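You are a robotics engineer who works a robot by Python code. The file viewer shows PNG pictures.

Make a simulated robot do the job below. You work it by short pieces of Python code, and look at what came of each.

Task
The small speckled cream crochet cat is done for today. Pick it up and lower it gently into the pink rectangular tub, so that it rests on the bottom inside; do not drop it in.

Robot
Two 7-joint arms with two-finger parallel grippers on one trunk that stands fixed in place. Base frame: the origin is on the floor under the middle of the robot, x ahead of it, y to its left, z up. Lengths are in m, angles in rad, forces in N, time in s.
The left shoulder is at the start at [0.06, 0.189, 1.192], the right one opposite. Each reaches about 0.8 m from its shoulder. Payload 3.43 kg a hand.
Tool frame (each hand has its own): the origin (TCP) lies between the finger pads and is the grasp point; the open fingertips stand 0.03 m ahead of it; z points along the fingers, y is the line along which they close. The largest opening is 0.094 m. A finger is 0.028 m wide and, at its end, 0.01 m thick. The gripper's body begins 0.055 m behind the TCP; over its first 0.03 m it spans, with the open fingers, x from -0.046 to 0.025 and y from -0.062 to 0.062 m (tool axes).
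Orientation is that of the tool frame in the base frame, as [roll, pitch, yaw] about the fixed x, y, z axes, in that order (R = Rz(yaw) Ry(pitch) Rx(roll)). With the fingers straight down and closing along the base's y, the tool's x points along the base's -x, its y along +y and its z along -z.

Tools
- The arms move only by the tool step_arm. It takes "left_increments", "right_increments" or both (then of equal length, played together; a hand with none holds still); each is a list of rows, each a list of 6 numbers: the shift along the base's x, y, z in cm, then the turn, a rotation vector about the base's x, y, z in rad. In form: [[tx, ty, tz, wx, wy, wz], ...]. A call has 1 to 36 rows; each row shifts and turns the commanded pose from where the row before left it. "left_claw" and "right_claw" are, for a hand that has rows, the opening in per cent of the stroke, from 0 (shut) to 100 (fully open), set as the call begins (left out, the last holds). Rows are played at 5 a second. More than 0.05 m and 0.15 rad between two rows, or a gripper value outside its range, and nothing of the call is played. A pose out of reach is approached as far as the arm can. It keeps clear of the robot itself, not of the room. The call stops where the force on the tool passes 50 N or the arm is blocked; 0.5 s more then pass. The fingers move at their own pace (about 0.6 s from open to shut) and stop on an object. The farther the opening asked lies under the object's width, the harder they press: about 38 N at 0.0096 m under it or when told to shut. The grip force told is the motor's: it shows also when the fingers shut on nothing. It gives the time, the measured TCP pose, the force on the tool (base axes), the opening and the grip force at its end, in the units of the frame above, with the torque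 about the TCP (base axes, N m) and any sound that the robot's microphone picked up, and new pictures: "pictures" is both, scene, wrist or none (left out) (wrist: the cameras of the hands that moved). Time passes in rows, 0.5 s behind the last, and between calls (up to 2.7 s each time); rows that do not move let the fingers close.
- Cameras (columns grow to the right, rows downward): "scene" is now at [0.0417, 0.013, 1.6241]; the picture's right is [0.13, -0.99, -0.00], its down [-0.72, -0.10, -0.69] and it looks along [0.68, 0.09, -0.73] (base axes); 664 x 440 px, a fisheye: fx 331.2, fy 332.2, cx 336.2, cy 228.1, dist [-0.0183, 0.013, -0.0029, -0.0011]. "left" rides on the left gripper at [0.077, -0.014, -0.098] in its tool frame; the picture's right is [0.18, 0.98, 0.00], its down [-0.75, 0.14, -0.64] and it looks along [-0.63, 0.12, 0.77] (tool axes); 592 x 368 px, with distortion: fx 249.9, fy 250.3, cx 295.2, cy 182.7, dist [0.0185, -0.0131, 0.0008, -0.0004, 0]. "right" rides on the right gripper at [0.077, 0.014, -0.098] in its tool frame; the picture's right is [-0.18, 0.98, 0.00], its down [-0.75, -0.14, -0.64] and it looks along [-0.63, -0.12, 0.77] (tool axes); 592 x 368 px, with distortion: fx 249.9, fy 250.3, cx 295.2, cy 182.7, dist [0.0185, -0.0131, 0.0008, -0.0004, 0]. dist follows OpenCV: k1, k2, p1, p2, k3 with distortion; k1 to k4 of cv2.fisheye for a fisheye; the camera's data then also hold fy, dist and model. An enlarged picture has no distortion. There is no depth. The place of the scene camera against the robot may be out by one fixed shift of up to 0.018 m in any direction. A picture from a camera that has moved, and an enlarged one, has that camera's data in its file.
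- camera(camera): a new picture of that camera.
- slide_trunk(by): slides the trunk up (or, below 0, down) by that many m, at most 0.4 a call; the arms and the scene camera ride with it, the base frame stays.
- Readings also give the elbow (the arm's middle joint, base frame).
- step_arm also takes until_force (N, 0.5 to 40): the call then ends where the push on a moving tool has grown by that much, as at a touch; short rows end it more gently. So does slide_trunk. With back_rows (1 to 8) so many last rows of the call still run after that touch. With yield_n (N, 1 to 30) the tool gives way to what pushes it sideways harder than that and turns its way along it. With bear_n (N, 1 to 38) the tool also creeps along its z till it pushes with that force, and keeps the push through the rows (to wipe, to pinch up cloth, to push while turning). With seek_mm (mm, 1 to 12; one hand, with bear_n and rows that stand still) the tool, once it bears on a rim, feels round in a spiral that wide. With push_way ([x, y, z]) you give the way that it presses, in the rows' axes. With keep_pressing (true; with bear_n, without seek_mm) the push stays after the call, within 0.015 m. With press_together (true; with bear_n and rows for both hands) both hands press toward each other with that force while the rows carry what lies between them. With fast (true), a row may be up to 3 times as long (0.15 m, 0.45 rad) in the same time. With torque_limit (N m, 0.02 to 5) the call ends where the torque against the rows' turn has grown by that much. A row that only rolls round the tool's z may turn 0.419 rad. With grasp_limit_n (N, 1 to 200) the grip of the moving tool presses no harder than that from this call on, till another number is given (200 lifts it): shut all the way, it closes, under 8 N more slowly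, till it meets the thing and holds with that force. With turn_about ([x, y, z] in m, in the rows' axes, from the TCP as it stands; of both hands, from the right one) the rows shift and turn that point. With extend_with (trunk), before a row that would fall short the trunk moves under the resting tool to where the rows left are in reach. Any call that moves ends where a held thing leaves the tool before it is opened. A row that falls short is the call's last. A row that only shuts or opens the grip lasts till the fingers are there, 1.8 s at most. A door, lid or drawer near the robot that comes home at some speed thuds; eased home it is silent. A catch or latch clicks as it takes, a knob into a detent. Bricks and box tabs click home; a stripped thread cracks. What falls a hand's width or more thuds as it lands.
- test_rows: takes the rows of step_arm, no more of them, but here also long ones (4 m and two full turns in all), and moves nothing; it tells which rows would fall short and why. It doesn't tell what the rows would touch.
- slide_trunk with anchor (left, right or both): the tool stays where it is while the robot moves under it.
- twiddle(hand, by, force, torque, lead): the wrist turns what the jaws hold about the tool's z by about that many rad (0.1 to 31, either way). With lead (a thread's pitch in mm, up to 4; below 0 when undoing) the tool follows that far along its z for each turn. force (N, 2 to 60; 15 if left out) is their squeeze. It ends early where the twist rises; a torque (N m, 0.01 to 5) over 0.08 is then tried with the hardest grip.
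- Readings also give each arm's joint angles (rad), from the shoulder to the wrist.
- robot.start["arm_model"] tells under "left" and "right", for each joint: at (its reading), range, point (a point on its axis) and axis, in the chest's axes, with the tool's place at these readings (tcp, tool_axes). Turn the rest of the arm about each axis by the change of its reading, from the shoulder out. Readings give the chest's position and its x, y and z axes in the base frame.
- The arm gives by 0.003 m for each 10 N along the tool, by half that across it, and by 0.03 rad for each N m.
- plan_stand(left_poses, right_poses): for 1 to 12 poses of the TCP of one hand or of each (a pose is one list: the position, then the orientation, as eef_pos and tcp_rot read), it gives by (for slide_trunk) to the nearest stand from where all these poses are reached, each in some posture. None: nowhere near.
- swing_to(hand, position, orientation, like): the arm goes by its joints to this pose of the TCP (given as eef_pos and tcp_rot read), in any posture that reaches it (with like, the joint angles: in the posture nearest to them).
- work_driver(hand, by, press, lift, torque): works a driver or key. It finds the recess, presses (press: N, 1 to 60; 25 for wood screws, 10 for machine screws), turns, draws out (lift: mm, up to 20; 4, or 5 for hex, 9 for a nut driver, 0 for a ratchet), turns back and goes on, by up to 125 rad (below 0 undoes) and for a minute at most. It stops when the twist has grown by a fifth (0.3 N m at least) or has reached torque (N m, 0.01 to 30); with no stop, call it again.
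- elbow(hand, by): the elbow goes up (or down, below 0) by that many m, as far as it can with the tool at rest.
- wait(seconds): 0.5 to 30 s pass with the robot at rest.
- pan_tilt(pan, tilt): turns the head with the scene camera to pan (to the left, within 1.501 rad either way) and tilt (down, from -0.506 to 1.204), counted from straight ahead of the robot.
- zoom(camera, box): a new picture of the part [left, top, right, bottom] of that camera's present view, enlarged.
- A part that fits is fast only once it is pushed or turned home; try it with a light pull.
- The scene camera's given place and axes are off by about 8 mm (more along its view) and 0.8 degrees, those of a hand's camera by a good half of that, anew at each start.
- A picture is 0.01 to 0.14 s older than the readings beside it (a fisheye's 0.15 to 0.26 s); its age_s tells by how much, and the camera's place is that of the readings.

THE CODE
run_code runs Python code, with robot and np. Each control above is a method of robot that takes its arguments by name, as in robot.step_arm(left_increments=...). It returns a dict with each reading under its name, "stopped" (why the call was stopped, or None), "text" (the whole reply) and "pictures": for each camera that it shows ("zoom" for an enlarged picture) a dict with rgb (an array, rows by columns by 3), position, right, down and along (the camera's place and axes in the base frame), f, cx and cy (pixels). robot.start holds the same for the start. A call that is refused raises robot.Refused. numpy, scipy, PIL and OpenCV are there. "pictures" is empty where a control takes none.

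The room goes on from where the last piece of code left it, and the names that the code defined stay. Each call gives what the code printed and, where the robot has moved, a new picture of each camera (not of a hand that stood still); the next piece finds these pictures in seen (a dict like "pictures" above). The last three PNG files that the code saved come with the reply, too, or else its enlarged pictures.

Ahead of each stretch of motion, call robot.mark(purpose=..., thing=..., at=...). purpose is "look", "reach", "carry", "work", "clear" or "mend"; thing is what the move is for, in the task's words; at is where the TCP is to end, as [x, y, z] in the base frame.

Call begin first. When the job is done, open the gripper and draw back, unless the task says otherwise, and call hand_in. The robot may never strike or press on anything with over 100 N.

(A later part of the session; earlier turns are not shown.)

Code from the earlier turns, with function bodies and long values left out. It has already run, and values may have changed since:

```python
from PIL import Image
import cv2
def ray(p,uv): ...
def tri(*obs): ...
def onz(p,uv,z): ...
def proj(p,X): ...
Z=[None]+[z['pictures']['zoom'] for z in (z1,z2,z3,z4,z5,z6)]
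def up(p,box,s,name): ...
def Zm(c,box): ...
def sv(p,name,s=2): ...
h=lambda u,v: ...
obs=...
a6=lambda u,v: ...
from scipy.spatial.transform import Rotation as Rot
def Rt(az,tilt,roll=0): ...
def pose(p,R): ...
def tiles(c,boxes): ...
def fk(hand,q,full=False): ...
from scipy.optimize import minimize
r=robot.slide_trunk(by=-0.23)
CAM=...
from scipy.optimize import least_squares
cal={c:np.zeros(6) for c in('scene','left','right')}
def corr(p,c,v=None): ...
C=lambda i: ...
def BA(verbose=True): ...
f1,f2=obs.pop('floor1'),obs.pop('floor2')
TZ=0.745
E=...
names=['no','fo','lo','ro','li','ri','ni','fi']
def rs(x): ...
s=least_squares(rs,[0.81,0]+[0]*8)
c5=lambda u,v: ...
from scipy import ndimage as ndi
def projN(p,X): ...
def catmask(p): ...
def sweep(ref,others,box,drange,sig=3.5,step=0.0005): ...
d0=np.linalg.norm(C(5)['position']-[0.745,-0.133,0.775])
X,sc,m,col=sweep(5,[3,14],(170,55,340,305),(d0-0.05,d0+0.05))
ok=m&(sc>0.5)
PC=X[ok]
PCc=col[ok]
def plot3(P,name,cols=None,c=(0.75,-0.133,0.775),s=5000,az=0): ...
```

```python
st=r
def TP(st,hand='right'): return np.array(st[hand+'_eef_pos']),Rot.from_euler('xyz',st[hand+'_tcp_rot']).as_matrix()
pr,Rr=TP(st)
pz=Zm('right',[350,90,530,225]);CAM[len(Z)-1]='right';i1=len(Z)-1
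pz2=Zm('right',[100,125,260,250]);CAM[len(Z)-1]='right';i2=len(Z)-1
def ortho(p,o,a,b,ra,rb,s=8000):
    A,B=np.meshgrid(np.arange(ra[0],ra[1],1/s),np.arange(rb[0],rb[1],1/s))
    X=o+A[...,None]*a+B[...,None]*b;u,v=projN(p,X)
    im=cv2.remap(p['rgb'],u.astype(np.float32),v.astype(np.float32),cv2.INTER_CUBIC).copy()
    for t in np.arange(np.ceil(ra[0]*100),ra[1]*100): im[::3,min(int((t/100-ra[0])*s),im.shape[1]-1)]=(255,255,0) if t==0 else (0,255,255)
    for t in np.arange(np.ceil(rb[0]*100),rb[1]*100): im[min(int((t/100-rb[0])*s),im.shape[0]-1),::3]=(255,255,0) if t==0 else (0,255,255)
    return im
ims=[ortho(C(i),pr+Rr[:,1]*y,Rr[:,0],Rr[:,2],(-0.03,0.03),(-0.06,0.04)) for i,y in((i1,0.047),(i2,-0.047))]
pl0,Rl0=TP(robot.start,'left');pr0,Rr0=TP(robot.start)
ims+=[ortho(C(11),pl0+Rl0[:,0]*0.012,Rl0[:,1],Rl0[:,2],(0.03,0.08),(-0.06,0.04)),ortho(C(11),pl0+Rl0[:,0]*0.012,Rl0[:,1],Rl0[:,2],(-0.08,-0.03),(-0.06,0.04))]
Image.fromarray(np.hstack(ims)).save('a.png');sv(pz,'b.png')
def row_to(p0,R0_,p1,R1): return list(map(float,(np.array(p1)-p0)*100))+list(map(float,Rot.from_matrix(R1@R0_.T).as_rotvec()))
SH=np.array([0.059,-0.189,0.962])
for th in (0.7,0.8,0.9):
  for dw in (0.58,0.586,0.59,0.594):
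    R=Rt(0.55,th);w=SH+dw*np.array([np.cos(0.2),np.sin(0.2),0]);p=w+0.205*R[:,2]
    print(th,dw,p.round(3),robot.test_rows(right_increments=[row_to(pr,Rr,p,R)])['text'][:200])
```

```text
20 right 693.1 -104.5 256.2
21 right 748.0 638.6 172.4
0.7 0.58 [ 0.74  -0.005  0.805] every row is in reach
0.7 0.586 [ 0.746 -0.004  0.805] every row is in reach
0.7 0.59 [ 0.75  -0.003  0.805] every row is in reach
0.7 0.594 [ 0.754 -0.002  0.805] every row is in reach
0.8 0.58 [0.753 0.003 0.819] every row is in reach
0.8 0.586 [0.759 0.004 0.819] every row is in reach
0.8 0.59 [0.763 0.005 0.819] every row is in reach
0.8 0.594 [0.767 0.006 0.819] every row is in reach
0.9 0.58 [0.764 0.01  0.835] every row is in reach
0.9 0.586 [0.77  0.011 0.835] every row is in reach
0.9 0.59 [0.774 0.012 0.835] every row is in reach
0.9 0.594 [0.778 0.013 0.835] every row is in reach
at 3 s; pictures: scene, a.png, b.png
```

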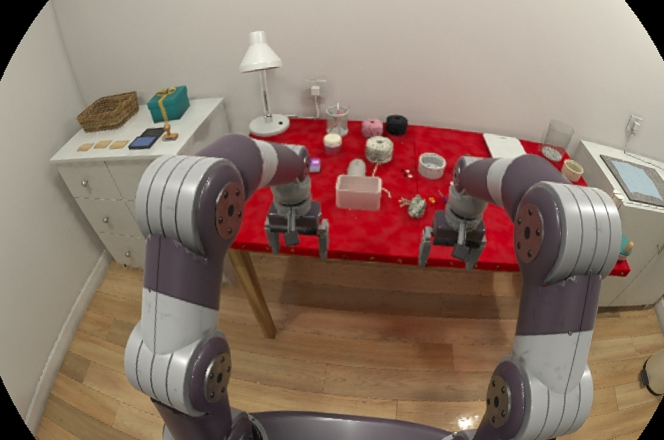

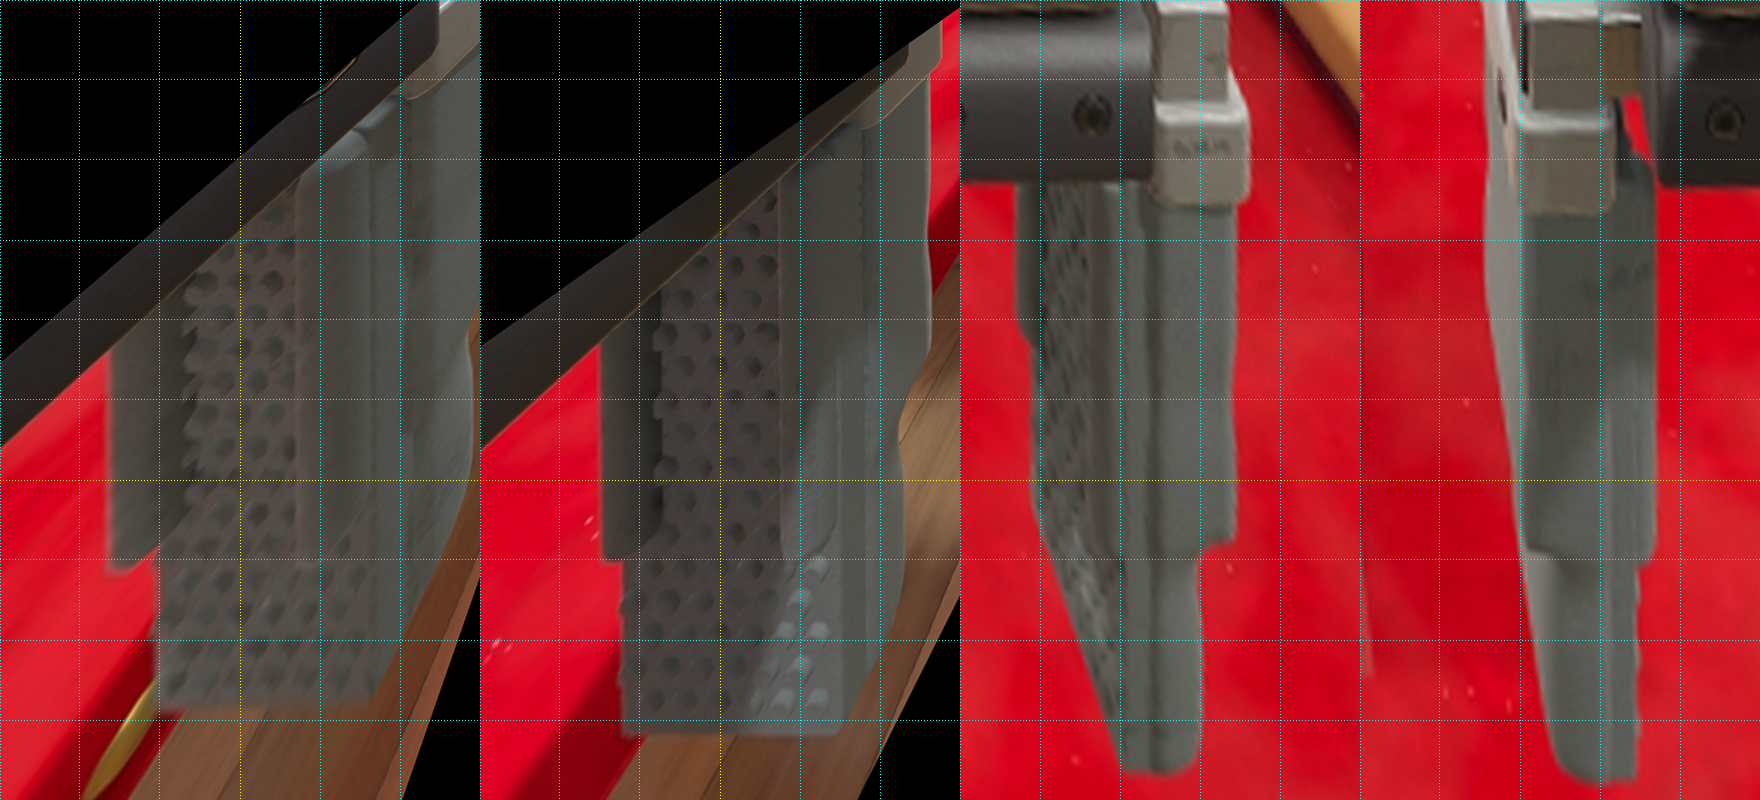

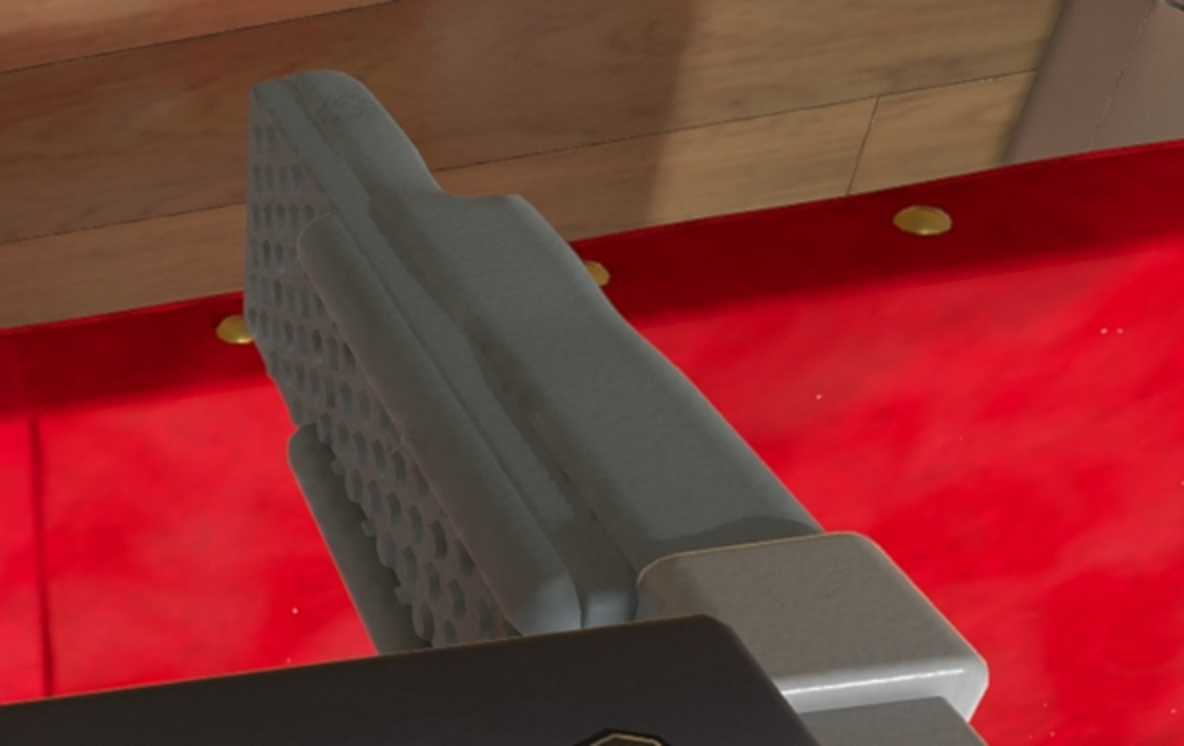

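```python
for dw in (0.597,0.60,0.605,0.61,0.62):
    R=Rt(0.55,0.9);w=SH+dw*np.array([np.cos(0.2),np.sin(0.2),0]);p=w+0.205*R[:,2]
    print(dw,p.round(3),robot.test_rows(right_increments=[row_to(pr,Rr,p,R)])['text'][:300])
c0=np.array([0.75,-0.133,0]);Rz=lambda a:Rot.from_euler('z',a).as_matrix()
uvz=lambda u,v,z:c0+Rz(-0.8)@np.array([u,v,z])
Q=(PC-c0)@Rz(-0.8)
tailsel=(Q[:,2]>0.7855)&(Q[:,2]<0.801)&(Q[:,0]>-0.02)&(Q[:,0]<0.002)&(Q[:,1]<-0.011)&(Q[:,1]>-0.027)
def rs(x):
    a=np.array([0,x[0],x[1]]);d=np.array([1,x[2],x[3]]);d/=np.linalg.norm(d)
    return (np.linalg.norm(np.cross(Q[tailsel]-a,d),axis=1)-x[4])*1000
s=least_squares(rs,[-0.019,0.791,0,0.2,0.0075],loss='soft_l1',f_scale=0.5);print('tail',s.x.round(4),s.fun.std())
bsel=(Q[:,2]<0.785)&(Q[:,2]>0.757)&~((Q[:,0]<-0.024)&(Q[:,1]<-0.008))&(PC[:,0]<0.768)
def bodyf(x,P):
    q=(P-x[:3])@Rz(x[3])@Rot.from_euler('x',x[7]).as_matrix()
    rr=np.sqrt((q[:,1]/x[5])**2+(q[:,2]/x[6])**2)
    return ((np.abs(q[:,0]/x[4])**4+rr**4)**0.25-1)*0.021
s=least_squares(lambda x:np.r_[bodyf(x,PC[bsel][::5])*1000,(x[2]-x[6]-TZ)*10000],[0.746,-0.1345,0.7645,-0.225,0.028,0.023,0.0195,0],loss='soft_l1',f_scale=0.7);B=s.x;print('body',B.round(4),s.fun.std())
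for u in (-0.025,-0.015,-0.005,0.005):
    print(u,[(v,round(float(np.percentile(Q[k,2],80)),4)) for v in (0.012,0.008,0.004,0,-0.004,-0.008,-0.012,-0.016,-0.02,-0.024,-0.028) for k in [(abs(Q[:,0]-u)<0.003)&(abs(Q[:,1]-v)<0.001)] if k.sum()>3])
```

```text
0.597 [0.781 0.014 0.835] every row is in reach
0.6 [0.784 0.014 0.835] right hand would fall short: row 1 (row 1: the arm is stretched; short by 0.006 m and 0.017 rad; no clear posture reaches the last pose from here; with extend_with the robot looks for a place from which the rows are in reach)
0.605 [0.789 0.015 0.835] right hand would fall short: row 1 (row 1: the arm is stretched; short by 0.012 m and 0.035 rad; no clear posture reaches the last pose from here; with extend_with the robot looks for a place from which the rows are in reach)
0.61 [0.794 0.016 0.835] right hand would fall short: row 1 (row 1: the arm is stretched; short by 0.02 m and 0.052 rad; no clear posture reaches the last pose from here; with extend_with the robot looks for a place from which the rows are in reach)
0.62 [0.804 0.018 0.835] right hand would fall short: row 1 (row 1: the arm is stretched; short by 0.034 m and 0.087 rad; no clear posture reaches the last pose from here; with extend_with the robot looks for a place from which the rows are in reach)
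tail [-0.014   0.7892  0.1579  0.2301  0.0095] 0.8369059744581676
body [ 0.7677 -0.1393  0.7609 -0.2729  0.0496  0.0227  0.022   0.3754] 1.5040001858616425
-0.025 [(0.012, 0.7638), (0.008, 0.7639), (0.004, 0.773), (0, 0.7772), (-0.004, 0.7771), (-0.008, 0.7738), (-0.016, 0.7921), (-0.02, 0.7917), (-0.024, 0.7865)]
-0.015 [(0.012, 0.7756), (0.008, 0.7767), (0.004, 0.7797), (0, 0.7818), (-0.004, 0.7814), (-0.012, 0.7956), (-0.016, 0.796), (-0.02, 0.7952), (-0.024, 0.7916), (-0.028, 0.7634)]
-0.005 [(0.012, 0.7793), (0.008, 0.7811), (0.004, 0.7821), (0, 0.7824), (-0.004, 0.7838), (-0.012, 0.7988), (-0.016, 0.7983), (-0.02, 0.7961), (-0.024, 0.7929), (-0.028, 0.766)]
0.005 [(0.012, 0.7812), (0.008, 0.783), (0.004, 0.7829), (0, 0.7826), (-0.016, 0.7969), (-0.02, 0.7964), (-0.024, 0.7665)]
at 3 s; pictures: scene
```

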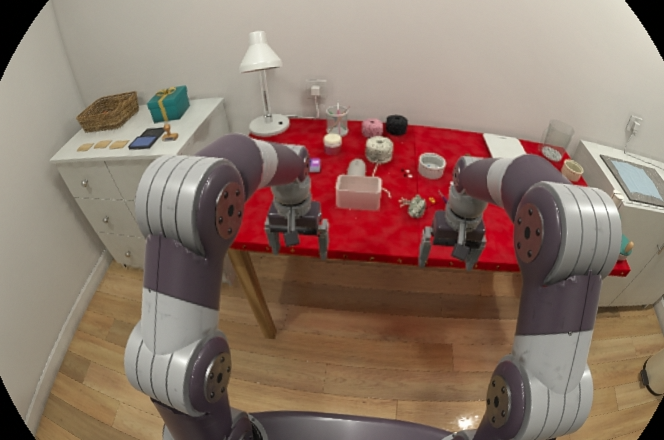

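```python
def fib(n):
    i=np.arange(n)+0.5;z=1-2*i/n;a=np.pi*(1+5**0.5)*i;return np.c_[np.sqrt(1-z*z)*np.cos(a),np.sqrt(1-z*z)*np.sin(a),z]
def mkcat(cb=(0.7465,-0.134,0.7645),ax=-0.25,dims=(0.029,0.023,0.0195),tail=None,rt=0.008):
    d=fib(1500);k=(np.abs(d[:,0])**4+(d[:,1]**2+d[:,2]**2)**2)**0.25
    body=(d/k[:,None]*dims)@Rz(ax).T+cb
    tail=np.array([uvz(*t) for t in [(-0.032,-0.015,0.770),(-0.027,-0.0175,0.780),(-0.021,-0.018,0.786),(-0.012,-0.0175,0.7885),(-0.002,-0.016,0.791)]]) if tail is None else tail
    tl=np.array([tail[i]+(tail[i+1]-tail[i])*f for i in range(len(tail)-1) for f in(0,.25,.5,.75)]+[tail[-1]])
    ts=np.vstack([t+rt*fib(60) for t in tl])
    ears=np.vstack([np.array(e)+0.003*fib(20) for e in [(0.786,-0.1357,0.778),(0.781,-0.152,0.752)]])
    return dict(body=body,tl=tl,all=np.vstack([body,ts,ears]),com=np.array(cb)+[-0.002,0,0.002],rt=rt)
cat=mkcat()
def boxsd(P,lo,hi):
    c=(np.array(lo)+hi)/2;e=(np.array(hi)-lo)/2;q=np.abs(P-c)-e
    return np.linalg.norm(np.maximum(q,0),axis=-1)+np.minimum(q.max(-1),0)
def handsd(P,p,R,w):
    q=(P-p)@R;q=q.copy();q[:,1]=np.abs(q[:,1])
    return np.minimum.reduce([boxsd(q,(-0.014,w/2,-0.055),(0.014,w/2+0.010,0.03)),boxsd(q,(-0.014,w/2,-0.055),(0.014,w/2+0.015,0.008)),boxsd(q,(-0.046,-0.062,-0.12),(0.025,0.062,-0.055))])
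TUB=dict(x0=0.7423,x1=0.8073,y0=-0.0163,y1=0.0929,zr=0.8142,zb=0.748)
def rimpts(T=TUB):
    t=np.linspace(0,1,110);o=np.ones_like(t)
    X=T['x0']+t*(T['x1']-T['x0']);Y=T['y0']+t*(T['y1']-T['y0'])
    return np.vstack([np.c_[X,o*T['y0'],o*T['zr']],np.c_[X,o*T['y1'],o*T['zr']],np.c_[o*T['x0'],Y,o*T['zr']],np.c_[o*T['x1'],Y,o*T['zr']]])
RIM=rimpts()
def grasp(th,rho,uc=-0.005,gap=0.0015,w=0.022):
    tl=cat['tl'];a=tl[-1]-tl[8];a/=np.linalg.norm(a);az=np.arctan2(a[1],a[0])
    R=Rot.from_rotvec(a*rho).as_matrix()@Rt(az,th)
    k=tl[-1]+a*(uc+0.002)
    nrm=np.cross(a,R[:,1]);nrm*=np.sign(nrm[2])
    for ov in np.arange(0.016,0,-0.00025):
        p=k-nrm*ov-R@[0.014,0,0.03]
        if handsd(cat['body'],p,R,w).min()>gap and handsd(cat['body'],p,R,0.015).min()>gap: break
    return p,R,ov
def place_eval(x,pg,Rg):
    D=Rot.from_rotvec([x[3],x[4],0]).as_matrix()@Rz(x[2])
    A=(cat['all']-cat['com'])@D.T;t=np.array([x[0],x[1],TUB['zb']-A[:,2].min()]);A=A+t
    p=D@(pg-cat['com'])+t;R=D@Rg
    wall=[A[:,0].min()-TUB['x0']-0.001,TUB['x1']-0.001-A[:,0].max(),A[:,1].min()-TUB['y0'],TUB['y1']-A[:,1].max()]
    wr=p-0.205*R[:,2]
    return dict(p=p,R=R,wall=np.array(wall),rim=handsd(RIM,p,R,0.024).min(),dw=np.linalg.norm((wr-SH)[:2]),wz=wr[2],exc=t[2]-TUB['zb']-(cat['com'][2]-TZ),A=A)
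def best_place(pg,Rg,dwmax=0.588,excmax=0.002):
    def cons(y):
        e=place_eval(y[:5]*[.01,.01,.1,.1,.1],pg,Rg)
        return 1000*np.r_[e['wall']-y[5]*.001,e['rim']-y[5]*.001,dwmax-e['dw'],excmax-e['exc']]
    s=minimize(lambda y:-y[5]+0.1*(y[3]**2+y[4]**2),[77.6,2.5,13.5,0,0,0],constraints={'type':'ineq','fun':cons},method='COBYLA',options=dict(maxiter=400,rhobeg=0.4))
    x=s.x[:5]*[.01,.01,.1,.1,.1];return x,place_eval(x,pg,Rg)
azt=lambda R:(round(float(np.arctan2(R[1,2],R[0,2])),2),round(float(np.arccos(-R[2,2])),2))
for rho in (0,0.15,0.3,0.45):
  for th in (0.8,0.9,1.0,1.1):
    pg,Rg,ov=grasp(th,rho);x,e=best_place(pg,Rg)
    print(rho,th,'ov',round(ov,4),azt(Rg),'->',azt(e['R']),x.round(3),'wall',(e['wall']*1000).round(1),'rim %.1f dw %.3f exc %.1f'%(e['rim']*1000,e['dw'],e['exc']*1000))
```

```text
0 0.8 ov 0.0047 (-0.7, 0.8) -> (0.62, 0.9) [ 0.775  0.037  1.263  0.109 -0.046] wall [ 2.9 -0.5 22.3 15.4] rim -1.1 dw 0.589 exc 1.0
0 0.9 ov 0.0047 (-0.7, 0.9) -> (0.49, 0.84) [ 0.775  0.029  1.213 -0.057  0.035] wall [ 1.6 -0.4 15.8 22.2] rim -0.4 dw 0.589 exc 0.7
0 1.0 ov 0.0047 (-0.7, 1.0) -> (0.58, 0.91) [ 0.777  0.036  1.266 -0.044  0.081] wall [ 4.5 -0.  22.6 14.5] rim -0.1 dw 0.588 exc 0.9
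0 1.1 ov 0.0047 (-0.7, 1.1) -> (0.63, 0.98) [ 0.778  0.029  1.368 -0.128  0.058] wall [ 6.6 -0.1 13.8 19.8] rim -1.6 dw 0.583 exc 1.8
0.15 0.8 ov 0.0062 (-0.52, 0.81) -> (0.68, 0.93) [ 0.773  0.044  1.166  0.098 -0.068] wall [-1.4 -1.4 30.4 10.5] rim -1.4 dw 0.588 exc 1.0
0.15 0.9 ov 0.0062 (-0.54, 0.91) -> (0.68, 0.95) [0.774 0.046 1.169 0.079 0.014] wall [-0.7 -0.7 33.   7.6] rim -0.7 dw 0.588 exc 0.3
0.15 1.0 ov 0.0062 (-0.56, 1.01) -> (0.68, 0.91) [ 0.772  0.024  1.349 -0.172 -0.022] wall [ 0.2  5.8  9.3 24.8] rim -3.3 dw 0.588 exc 1.9
0.15 1.1 ov 0.0062 (-0.58, 1.11) -> (0.7, 0.97) [ 0.773  0.035  1.302 -0.116  0.085] wall [ 1.6  3.6 21.7 14.1] rim -1.4 dw 0.588 exc 1.8
0.3 0.8 ov 0.0075 (-0.35, 0.85) -> (0.79, 0.99) [ 0.773  0.011  1.161  0.085 -0.113] wall [-1.7 -1.7 -1.7 42.7] rim -1.7 dw 0.588 exc 1.3
0.3 0.9 ov 0.0075 (-0.4, 0.94) -> (0.8, 1.02) [ 0.773  0.012  1.174  0.072 -0.029] wall [-0.9 -0.9 -0.9 41.4] rim -0.9 dw 0.588 exc 0.6
0.3 1.0 ov 0.0075 (-0.44, 1.04) -> (0.78, 1.02) [0.774 0.013 1.185 0.034 0.055] wall [ 0.1  0.1  0.1 39.5] rim 0.1 dw 0.588 exc 0.0
0.3 1.1 ov 0.0075 (-0.48, 1.13) -> (0.81, 1.1) [0.776 0.018 1.235 0.052 0.096] wall [ 3.4 -0.1  4.  34.2] rim -0.1 dw 0.588 exc 0.0
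0.45 0.8 ov 0.0062 (-0.2, 0.91) -> (0.87, 1.08) [ 0.772  0.013  1.141  0.065 -0.187] wall [-2.6 -2.6  0.  41.1] rim -2.6 dw 0.588 exc 1.7
0.45 0.9 ov 0.0062 (-0.27, 0.99) -> (0.88, 1.13) [ 0.773  0.022  1.159  0.085 -0.102] wall [-1.8 -1.7  9.  32.1] rim -1.8 dw 0.589 exc 1.2
0.45 1.0 ov 0.0062 (-0.32, 1.08) -> (0.85, 1.1) [ 0.773  0.013  1.186 -0.007 -0.029] wall [-0.6 -0.6 -0.6 39.7] rim -0.6 dw 0.588 exc 0.0
0.45 1.1 ov 0.0062 (-0.38, 1.17) -> (0.84, 1.13) [0.774 0.022 1.178 0.036 0.092] wall [ 0.3  0.3  8.3 31.4] rim 0.3 dw 0.588 exc 0.2
at 3 s; pictures: none, as the robot has not moved
```

```python
from scipy.spatial import ConvexHull
cat['full']=cat['all'];cat['all']=cat['full'][ConvexHull(cat['full']).vertices]
def best_place(pg,Rg,dwmax=0.590,excmax=0.003):
    sc=np.array([.01,.01,.1,.1,.1])
    def cons(y):
        e=place_eval(y[:5]*sc,pg,Rg)
        return 1000*np.r_[e['wall']-y[5]*.001-[0,0,0.005,0.005],e['rim']-y[5]*.001,dwmax-e['dw'],excmax-e['exc']]
    best=None
    for y0 in ([77.6,2.0,13.5,0,0,0],[77.6,2.5,15,-1,0,0],[77.6,3,14,1,-1,0],[77.6,2.0,15,1,1,0]):
        s=minimize(lambda y:-y[5]+0.03*(y[3]**2+y[4]**2),y0,constraints={'type':'ineq','fun':cons},method='SLSQP',options=dict(maxiter=60,eps=1e-3))
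        if cons(s.x).min()>-0.3 and (best is None or s.fun<best.fun): best=s
    if best is None: best=s
    x=best.x[:5]*sc;return x,place_eval(x,pg,Rg)
for exc in (0.002,0.005):
 for uc in (-0.005,-0.001):
  for rho in (0,0.3):
   for th in (0.9,1.05,1.2):
    pg,Rg,ov=grasp(th,rho,uc);x,e=best_place(pg,Rg,excmax=exc)
    print(uc,rho,th,'ov',round(ov,4),azt(Rg),'->',azt(e['R']),x.round(3),'wall',(e['wall']*1000).round(1),'rim %.1f dw %.3f exc %.1f'%(e['rim']*1000,e['dw'],e['exc']*1000))
```

```text
-0.005 0 0.9 ov 0.0047 (-0.7, 0.9) -> (0.51, 0.85) [0.774 0.039 1.176 0.005 0.062] wall [-0.  -0.  26.1 13.3] rim -0.0 dw 0.590 exc 0.3
-0.005 0 1.05 ov 0.0047 (-0.7, 1.05) -> (0.77, 1.04) [0.775 0.024 1.221 0.331 0.258] wall [ 1.8  1.8  6.8 32.8] rim 1.8 dw 0.590 exc 1.3
-0.005 0 1.2 ov 0.0047 (-0.7, 1.2) -> (0.75, 1.05) [0.775 0.024 1.229 0.266 0.388] wall [ 2.3  2.3  7.3 31. ] rim 2.3 dw 0.590 exc 0.3
-0.005 0.3 0.9 ov 0.0075 (-0.4, 0.94) -> (0.85, 1.11) [ 0.773  0.028  1.156  0.227 -0.   ] wall [-1.1 -1.1 13.6 28.3] rim -1.1 dw 0.590 exc 1.7
-0.005 0.3 1.05 ov 0.0075 (-0.46, 1.08) -> (0.81, 1.07) [0.774 0.019 1.19  0.096 0.118] wall [ 0.8  0.8  5.8 34. ] rim 0.8 dw 0.590 exc 0.0
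-0.005 0.3 1.2 ov 0.0075 (-0.51, 1.23) -> (0.81, 1.09) [0.775 0.021 1.213 0.081 0.259] wall [ 2.1  2.1  7.1 31.7] rim 2.1 dw 0.590 exc 1.0
-0.001 0 0.9 ov 0.0057 (-0.7, 0.9) -> (0.73, 0.99) [0.774 0.021 1.162 0.348 0.125] wall [-0.2 -0.2  4.8 37.2] rim -0.2 dw 0.590 exc 2.0
-0.001 0 1.05 ov 0.0057 (-0.7, 1.05) -> (0.77, 1.07) [0.775 0.024 1.221 0.356 0.239] wall [ 1.7  1.8  6.8 33.4] rim 1.6 dw 0.590 exc 1.6
-0.001 0 1.2 ov 0.0057 (-0.7, 1.2) -> (0.74, 1.07) [0.775 0.024 1.224 0.283 0.372] wall [ 2.2  2.2  7.2 31.4] rim 2.2 dw 0.590 exc 0.4
-0.001 0.3 0.9 ov 0.0087 (-0.4, 0.94) -> (0.85, 1.13) [ 0.773  0.019  1.196  0.201 -0.057] wall [-0.5 -0.5  4.5 35.9] rim -0.5 dw 0.590 exc 1.9
-0.001 0.3 1.05 ov 0.0087 (-0.46, 1.08) -> (0.82, 1.11) [0.774 0.02  1.196 0.128 0.092] wall [ 0.6  0.6  5.6 34.1] rim 0.6 dw 0.590 exc 0.3
-0.001 0.3 1.2 ov 0.0087 (-0.51, 1.23) -> (0.8, 1.11) [0.775 0.021 1.206 0.092 0.243] wall [ 1.9  1.9  6.9 32.1] rim 1.9 dw 0.590 exc 0.8
-0.005 0 0.9 ov 0.0047 (-0.7, 0.9) -> (0.36, 0.8) [ 0.774  0.028  1.197 -0.19   0.017] wall [ 0.8 -0.7 14.2 23. ] rim -0.7 dw 0.590 exc 2.3
-0.005 0 1.05 ov 0.0047 (-0.7, 1.05) -> (1.02, 1.28) [ 0.773  0.038  2.064 -0.086 -0.802] wall [ 7.5  9.8 16.5 12.5] rim 7.4 dw 0.583 exc 5.0
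-0.005 0 1.2 ov 0.0047 (-0.7, 1.2) -> (0.75, 1.05) [0.775 0.024 1.231 0.268 0.388] wall [ 2.3  2.3  7.5 30.7] rim 2.3 dw 0.590 exc 0.3
-0.005 0.3 0.9 ov 0.0075 (-0.4, 0.94) -> (1.02, 1.15) [ 0.774  0.036  2.041 -0.051 -0.989] wall [ 8.8  9.2 14.3 13.8] rim 8.8 dw 0.590 exc 5.0
-0.005 0.3 1.05 ov 0.0075 (-0.46, 1.08) -> (0.81, 1.07) [0.774 0.019 1.19  0.096 0.118] wall [ 0.8  0.8  5.8 34. ] rim 0.8 dw 0.590 exc 0.0
-0.005 0.3 1.2 ov 0.0075 (-0.51, 1.23) -> (0.81, 1.09) [0.775 0.021 1.213 0.081 0.259] wall [ 2.1  2.1  7.1 31.7] rim 2.1 dw 0.590 exc 1.0
-0.001 0 0.9 ov 0.0057 (-0.7, 0.9) -> (0.54, 0.87) [ 0.774  0.031  1.237 -0.014  0.022] wall [ 1.6  0.5 17.9 20.1] rim 0.5 dw 0.590 exc 0.2
-0.001 0 1.05 ov 0.0057 (-0.7, 1.05) -> (0.77, 1.08) [0.775 0.024 1.219 0.36  0.241] wall [ 1.7  1.7  7.  33.2] rim 1.7 dw 0.590 exc 1.7
-0.001 0 1.2 ov 0.0057 (-0.7, 1.2) -> (1.06, 1.34) [ 0.77   0.041  2.    -0.156 -0.73 ] wall [ 5.5 13.  19.  10.8] rim 5.5 dw 0.590 exc 5.0
-0.001 0.3 0.9 ov 0.0087 (-0.4, 0.94) -> (0.85, 1.13) [ 0.773  0.019  1.196  0.201 -0.057] wall [-0.5 -0.5  4.5 35.9] rim -0.5 dw 0.590 exc 1.9
-0.001 0.3 1.05 ov 0.0087 (-0.46, 1.08) -> (0.82, 1.11) [0.774 0.02  1.196 0.128 0.092] wall [ 0.6  0.6  5.6 34.1] rim 0.6 dw 0.590 exc 0.3
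-0.001 0.3 1.2 ov 0.0087 (-0.51, 1.23) -> (0.8, 1.11) [0.775 0.021 1.206 0.092 0.243] wall [ 1.9  1.9  6.9 32.1] rim 1.9 dw 0.590 exc 0.8
at 3 s; pictures: none, as the robot has not moved
```

```python
def arm(p,R,S=SH):
    W=p-0.205*R[:,2]-S;D=np.linalg.norm(W);ph=np.arctan2(W[1],W[0]);g=-np.arcsin(W[2]/D)
    b=g+np.arccos(np.clip((D*D+0.2728**2-0.3213**2)/(2*D*0.2728),-1,1))+0.128
    ax=np.array([np.cos(ph)*np.cos(b),np.sin(ph)*np.cos(b),-np.sin(b)])
    return D,float(np.arccos(ax@R[:,2]))
def best_place(pg,Rg,dwmax=0.589,excmax=0.003,j6=0.93):
    sc=np.array([.01,.01,.1,.1,.1])
    def cons(y):
        e=place_eval(y[:5]*sc,pg,Rg);D,q6=arm(e['p'],e['R'])
        return 1000*np.r_[e['wall']-y[5]*.001-[0,0,0.005,0.005],e['rim']-y[5]*.001,dwmax-D,excmax-e['exc'],(j6-q6)*0.05]
    best=None
    for y0 in ([77.6,2.0,13.5,0,0,0],[77.6,3,17,-1,-4,0],[77.4,3.6,20,-1,-9,0],[77.4,3.6,17,-1,-9,0],[77.4,3.6,19,-2,-12,0]):
        s=minimize(lambda y:-y[5]+0.01*(y[3]**2+y[4]**2),y0,constraints={'type':'ineq','fun':cons},method='SLSQP',options=dict(maxiter=60,eps=1e-3))
        if cons(s.x).min()>-0.3 and (best is None or s.fun<best.fun): best=s
    if best is None: best=s
    x=best.x[:5]*sc;return x,place_eval(x,pg,Rg)
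for exc in (0.003,0.0055):
  for rho in (0.1,0.3,0.45):
   for th in (0.6,0.75,0.9,1.05):
    pg,Rg,ov=grasp(th,rho,-0.004);x,e=best_place(pg,Rg,excmax=exc)
    print(rho,th,'ov',round(ov,4),azt(Rg),np.round(arm(pg,Rg),3),'->',azt(e['R']),np.round(arm(e['p'],e['R']),3),x.round(3),'wall',(e['wall']*1000).round(1),'rim %.1f exc %.1f'%(e['rim']*1000,e['exc']*1000))
```

```text
0.1 0.6 ov 0.006 (-0.53, 0.61) [0.581 0.846] -> (0.78, 1.11) [0.563 0.557] [ 0.775  0.035  2.046  0.085 -0.891] wall [ 7.6  7.6 12.7 13.4] rim 7.6 exc 3.0
0.1 0.75 ov 0.006 (-0.57, 0.76) [0.564 0.709] -> (0.92, 1.19) [0.579 0.748] [ 0.775  0.036  2.063  0.092 -0.868] wall [ 7.2  7.2 13.7 12.3] rim 7.2 exc 3.0
0.1 0.9 ov 0.006 (-0.59, 0.9) [0.551 0.692] -> (0.98, 1.23) [0.586 0.833] [ 0.771  0.038  2.006  0.014 -0.786] wall [ 5.8 11.5 16.2 10.8] rim 5.8 exc 3.0
0.1 1.05 ov 0.006 (-0.61, 1.05) [0.542 0.763] -> (1.01, 1.27) [0.589 0.875] [ 0.768  0.04   1.921 -0.077 -0.682] wall [ 3.4 15.4 18.2 10. ] rim 3.4 exc 3.0
0.3 0.6 ov 0.0082 (-0.23, 0.67) [0.551 0.465] -> (0.87, 1.04) [0.578 0.648] [ 0.774  0.035  2.005  0.075 -0.974] wall [ 8.2  9.2 13.2 13.2] rim 8.1 exc 3.0
0.3 0.75 ov 0.0082 (-0.33, 0.8) [0.534 0.404] -> (0.98, 1.12) [0.589 0.812] [ 0.773  0.035  1.993  0.047 -0.931] wall [ 7.5 10.5 12.9 13.7] rim 7.4 exc 3.0
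0.3 0.9 ov 0.0082 (-0.4, 0.94) [0.523 0.49 ] -> (1.0, 1.15) [0.589 0.838] [ 0.768  0.034  1.887 -0.074 -0.812] wall [ 4.9 15.5 12.3 15.6] rim 4.8 exc 3.0
0.3 1.05 ov 0.0082 (-0.46, 1.08) [0.518 0.647] -> (0.78, 1.06) [0.589 0.644] [0.774 0.019 1.174 0.079 0.103] wall [ 0.3  0.3  5.3 35. ] rim 0.3 exc -0.0
0.45 0.6 ov 0.007 (-0.05, 0.75) [0.53  0.216] -> (0.92, 1.02) [0.585 0.721] [ 0.775  0.035  1.954  0.052 -1.064] wall [ 8.3  8.3 13.3 13.5] rim 8.3 exc 2.9
0.45 0.75 ov 0.007 (-0.17, 0.87) [0.514 0.232] -> (0.98, 1.1) [0.589 0.806] [ 0.776  0.035  1.899 -0.022 -1.028] wall [ 9.   8.7 12.8 15.1] rim 6.8 exc 3.0
0.45 0.9 ov 0.007 (-0.27, 0.99) [0.504 0.419] -> (1.0, 1.16) [0.589 0.835] [ 0.772  0.036  1.797 -0.137 -0.905] wall [ 4.9 11.6 14.4 13. ] rim 3.8 exc 3.0
0.45 1.05 ov 0.007 (-0.35, 1.13) [0.501 0.624] -> (0.83, 1.12) [0.589 0.694] [7.740e-01 1.800e-02 1.175e+00 1.000e-03 1.500e-02] wall [-0.5 -0.5  4.5 34.9] rim -0.5 exc 0.0
0.1 0.6 ov 0.006 (-0.53, 0.61) [0.581 0.846] -> (0.63, 1.04) [0.553 0.363] [ 0.774  0.036  2.062 -0.084 -0.936] wall [ 9.4  9.4 14.4 14.4] rim 9.4 exc 5.5
0.1 0.75 ov 0.006 (-0.57, 0.76) [0.564 0.709] -> (0.78, 1.11) [0.562 0.556] [ 0.774  0.036  2.068 -0.083 -0.923] wall [ 9.2  9.2 14.2 14.6] rim 9.2 exc 5.5
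0.1 0.9 ov 0.006 (-0.59, 0.9) [0.551 0.692] -> (0.93, 1.18) [0.577 0.749] [ 0.774  0.036  2.078 -0.078 -0.91 ] wall [ 9.   9.  14.  14.9] rim 8.9 exc 5.5
0.1 1.05 ov 0.006 (-0.61, 1.05) [0.542 0.763] -> (1.02, 1.24) [0.589 0.877] [ 0.772  0.035  2.039 -0.128 -0.854] wall [ 7.8 11.2 13.3 16.5] rim 7.8 exc 5.5
0.3 0.6 ov 0.0082 (-0.23, 0.67) [0.551 0.465] -> (0.72, 0.99) [0.565 0.448] [ 0.775  0.036  1.989 -0.08  -1.025] wall [ 8.9  8.9 14.5 14. ] rim 8.9 exc 4.8
0.3 0.75 ov 0.0082 (-0.33, 0.8) [0.534 0.404] -> (0.84, 1.06) [0.573 0.599] [ 0.775  0.036  2.002 -0.107 -1.016] wall [ 9.   9.  14.6 14.4] rim 8.9 exc 5.3
0.3 0.9 ov 0.0082 (-0.4, 0.94) [0.523 0.49 ] -> (0.98, 1.14) [0.588 0.803] [ 0.775  0.037  2.029 -0.099 -1.006] wall [ 9.   9.  14.8 14.2] rim 9.0 exc 5.5
0.3 1.05 ov 0.0082 (-0.46, 1.08) [0.518 0.647] -> (1.0, 1.19) [0.589 0.851] [ 0.772  0.033  1.926 -0.212 -0.902] wall [ 6.5 12.  11.9 17.3] rim 6.5 exc 5.5
0.45 0.6 ov 0.007 (-0.05, 0.75) [0.53  0.216] -> (0.89, 1.01) [0.582 0.683] [ 0.776  0.036  1.946  0.024 -1.069] wall [ 8.4  8.4 13.5 13.6] rim 8.3 exc 3.1
0.45 0.75 ov 0.007 (-0.17, 0.87) [0.514 0.232] -> (0.97, 1.07) [0.589 0.796] [ 0.776  0.036  1.964 -0.028 -1.068] wall [ 8.4  8.4 13.6 14. ] rim 8.4 exc 3.9
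0.45 0.9 ov 0.007 (-0.27, 0.99) [0.504 0.419] -> (0.99, 1.11) [0.589 0.814] [ 0.776  0.035  1.952 -0.155 -1.074] wall [ 8.3  8.3 13.4 15.9] rim 8.3 exc 5.4
0.45 1.05 ov 0.007 (-0.35, 1.13) [0.501 0.624] -> (1.0, 1.19) [0.589 0.845] [ 0.776  0.033  1.853 -0.272 -1.   ] wall [ 7.1  6.8 12.  17. ] rim 5.7 exc 5.5
at 3 s; pictures: none, as the robot has not moved
```

```python
from scipy.spatial.transform import Slerp
def rows_from(poses):
    return [row_to(*poses[i],*poses[i+1]) for i in range(len(poses)-1)]
def ease(n): t=np.linspace(0,1,n+1);return t*t*(3-2*t)
def line(p0,Ra,p1,Rb,n):
    sl=Slerp([0,1],Rot.from_matrix([Ra,Rb]));return [(p0+(p1-p0)*s,sl(s).as_matrix()) for s in ease(n)]
def show(st):
    print('stopped',st['stopped'],'t',st['clock'],'p',st['right_eef_pos'],'rot',st['right_tcp_rot'],'F',st['right_ft_force'],'T',st['right_torque'],'w',st['right_gripper_width'],'g',st['right_grasp_force'],'q',st['right_joint angles'],'chest',st['chest position'])
pg,Rg,ov=grasp(0.62,0.28,-0.005);print(pg,azt(Rg),ov,Rg.round(2))
p1=pg-0.06*Rg[:,2]
rows=rows_from(line(pr,Rr,p1,Rg,11))
t=robot.test_rows(right_increments=rows)['text'];print(t)
if t.startswith('every'):
    robot.mark(purpose='reach',thing='small speckled cream crochet cat',at=list(map(float,pg)))
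    st=robot.step_arm(right_increments=rows,right_claw=36);show(st);print(p1)
    i=len(Z);pz=Zm('right',[200,10,400,150]);CAM[i]='right';sv(pz,'a.png')
```

```text
[ 0.72739867 -0.14378063  0.81457422] (-0.27, 0.68) 0.007499999999999993 [[-0.56  0.56  0.6 ]
 [ 0.6   0.78 -0.17]
 [-0.57  0.27 -0.78]]
every row is in reach
stopped None t 6.6 p [0.6902, -0.1337, 0.8619] rot [2.81, 0.603, 2.33] F [0.2, 0.5, -0.2] T [-0.01, 0.02, 0.01] w 0.0335 g 0.0 q [-0.175, 0.763, 0.237, 1.112, -0.625, 0.476, 1.361] chest [0.0014, -0.0002, 0.9614]
[ 0.69112593 -0.13370582  0.86129452]
22 right 670.4 283.0 460.6
at 7 s; pictures: scene, right, a.png
```

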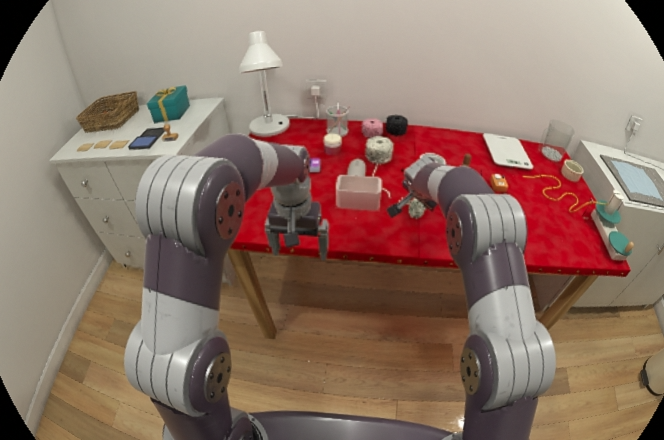

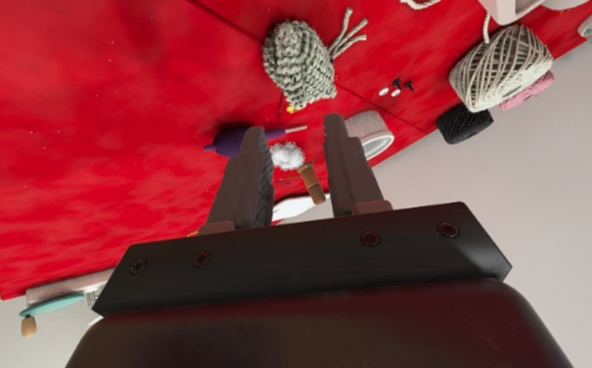

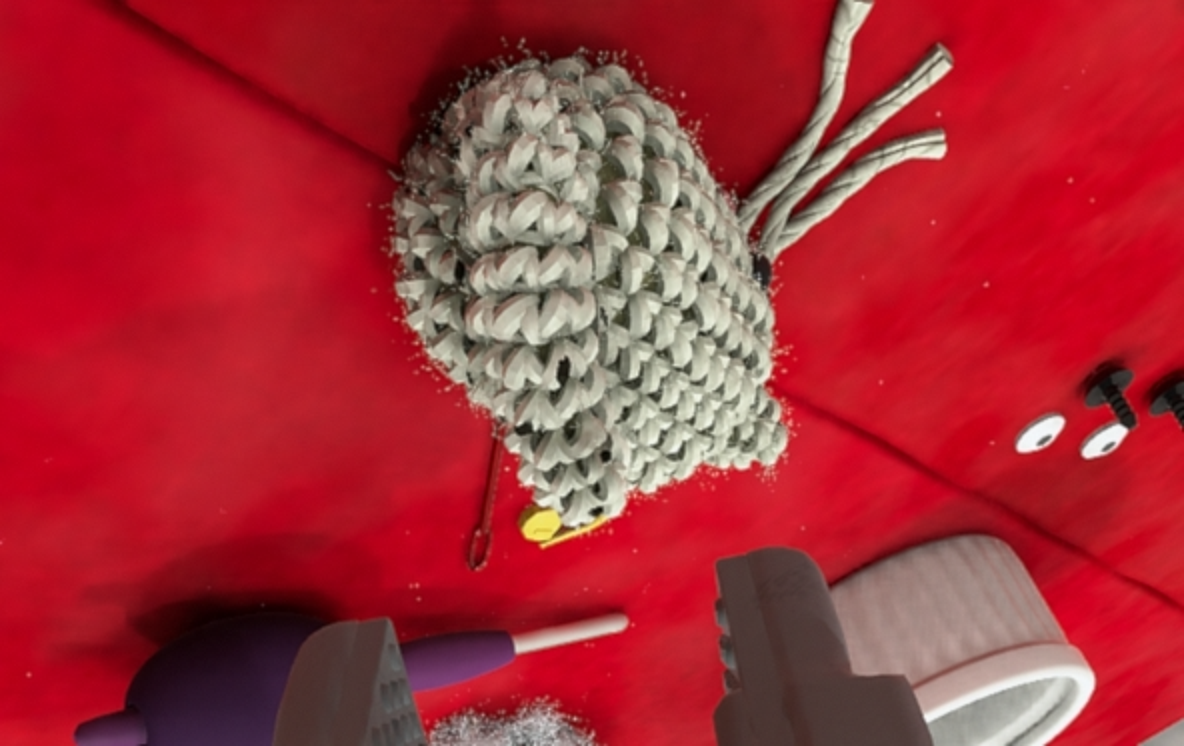

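```python
new={'wh2':(945,54),'yellow':(539,523),'needle':(476,570),'hookjoint':(513,642),'hookend':(624,623),'hooktip':(82,731),'washer':(1040,433)}
for k,uv in new.items():
    X=tri(*[(C(i),u) for i,u in obs[k]])[0];print(k,(proj(C(22),X)*2).round(),uv);obs[k].append((22,h(*uv)))
obs['sp1']=[(5,c5(443,358)),(14,h(686,629)),(22,h(562,370)),(3,(250+510/6,240+708/6)),(8,(360+432/7,80+410/7))]
obs['sp2']=[(5,c5(360,385)),(14,h(742,624)),(22,h(522,429)),(3,(250+632/6,240+700/6))]
obs['sp4']=[(5,c5(397,492)),(14,h(722,566)),(22,h(605,456)),(3,(250+603/6,240+541/6)),(8,(360+350/7,80+568/7))]
BA()
```

```text
wh2 [929.  41.] (945, 54)
yellow [531. 514.] (539, 523)
needle [462. 559.] (476, 570)
hookjoint [503. 642.] (513, 642)
hookend [614. 619.] (624, 623)
hooktip [ 66. 730.] (82, 731)
washer [1031.  429.] (1040, 433)
scene [ 0.0059 -0.0094 -0.0146  0.0016 -0.0019  0.0182]
left [-0.0003 -0.0033  0.0003 -0.0108  0.0027 -0.0054]
right [-0.0011  0.0037 -0.0007  0.0091 -0.      0.0042]
studA (array([ 0.5805, -0.2272,  0.7277]), [0.0002, 0.0002, 0.0001, 0.0001, 0.0003])
studB (array([ 0.5805, -0.1581,  0.7264]), [0.0002, 0.0001, 0.0002, 0.0002, 0.0003])
studC (array([ 0.5802, -0.0863,  0.7271]), [0.0002, 0.0001, 0.0001, 0.0001, 0.0003, 0.0003])
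studD (array([ 0.5804, -0.0125,  0.7276]), [0.0002, 0.0001, 0.0003, 0.0004, 0.0002, 0.0001])
studE (array([0.5808, 0.0567, 0.7271]), [0.0002, 0.0005, 0.0003])
speck (array([ 0.6014, -0.1492,  0.7471]), [0.0001, 0.0002, 0.0001, 0.0001])
hooktip (array([ 0.723 , -0.2514,  0.7697]), [0.0005, 0.0004, 0.0004, 0.0003])
hookjoint (array([ 0.8207, -0.224 ,  0.7557]), [0.0006, 0.0006, 0.0004, 0.0002, 0.0006])
yellow (array([ 0.8016, -0.1916,  0.7508]), [0.0004, 0.0001, 0.0004, 0.0006])
needle (array([ 0.7979, -0.2091,  0.7497]), [0.0008, 0.0001, 0.0003, 0.0006])
matL (array([0.7397, 0.103 , 0.7479]), [0.0005, 0.0003, 0.0002])
matR (array([ 0.7377, -0.0277,  0.7492]), [0.0001, 0.0004, 0.0003, 0.0002])
string (array([ 0.802 , -0.0587,  0.7503]), [0.0004, 0.0009, 0.0004, 0.0001])
washer (array([ 0.9196, -0.1254,  0.749 ]), [0.0002, 0.0005, 0.0003, 0.0002])
wh2 (array([ 0.7888, -0.0849,  0.7506]), [0.0006, 0.0003, 0.0004, 0.0002])
speck3 (array([ 0.6144, -0.1581,  0.7473]), [0.0001, 0.0001])
speck4 (array([ 0.6518, -0.1581,  0.7476]), [0.0003, 0.0001, 0.0001, 0.0004])
hookend (array([ 0.854 , -0.2146,  0.751 ]), [0.0002, 0.0001, 0.0003, 0.0001])
sp1 (array([ 0.7189, -0.1291,  0.7965]), [0.0001, 0.0003, 0.0003, 0.0003, 0.0002])
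sp2 (array([ 0.7194, -0.1381,  0.7981]), [0.0002, 0.0005, 0.0001, 0.0004])
sp4 (array([ 0.7317, -0.1355,  0.8008]), [0.0004, 0.0003, 0.0002, 0.0003, 0.0002])
at 7 s; pictures: none, as the robot has not moved
```

```python
def Zc(c,box,name=None,s=2):
    i=len(Z);p=Zm(c,box);CAM[i]=c
    if name: sv(p,name,s)
    return i
st1=st
sv(Z[21],'a.png')
Zc('right',[225,100,375,190],'b.png')
Zc('scene',[375,160,445,230],'c.png')
```

```text
23 right 987.9 276.8 335.2
24 scene 2477.0 -243.1 593.0
at 7 s; pictures: a.png, b.png, c.png
```

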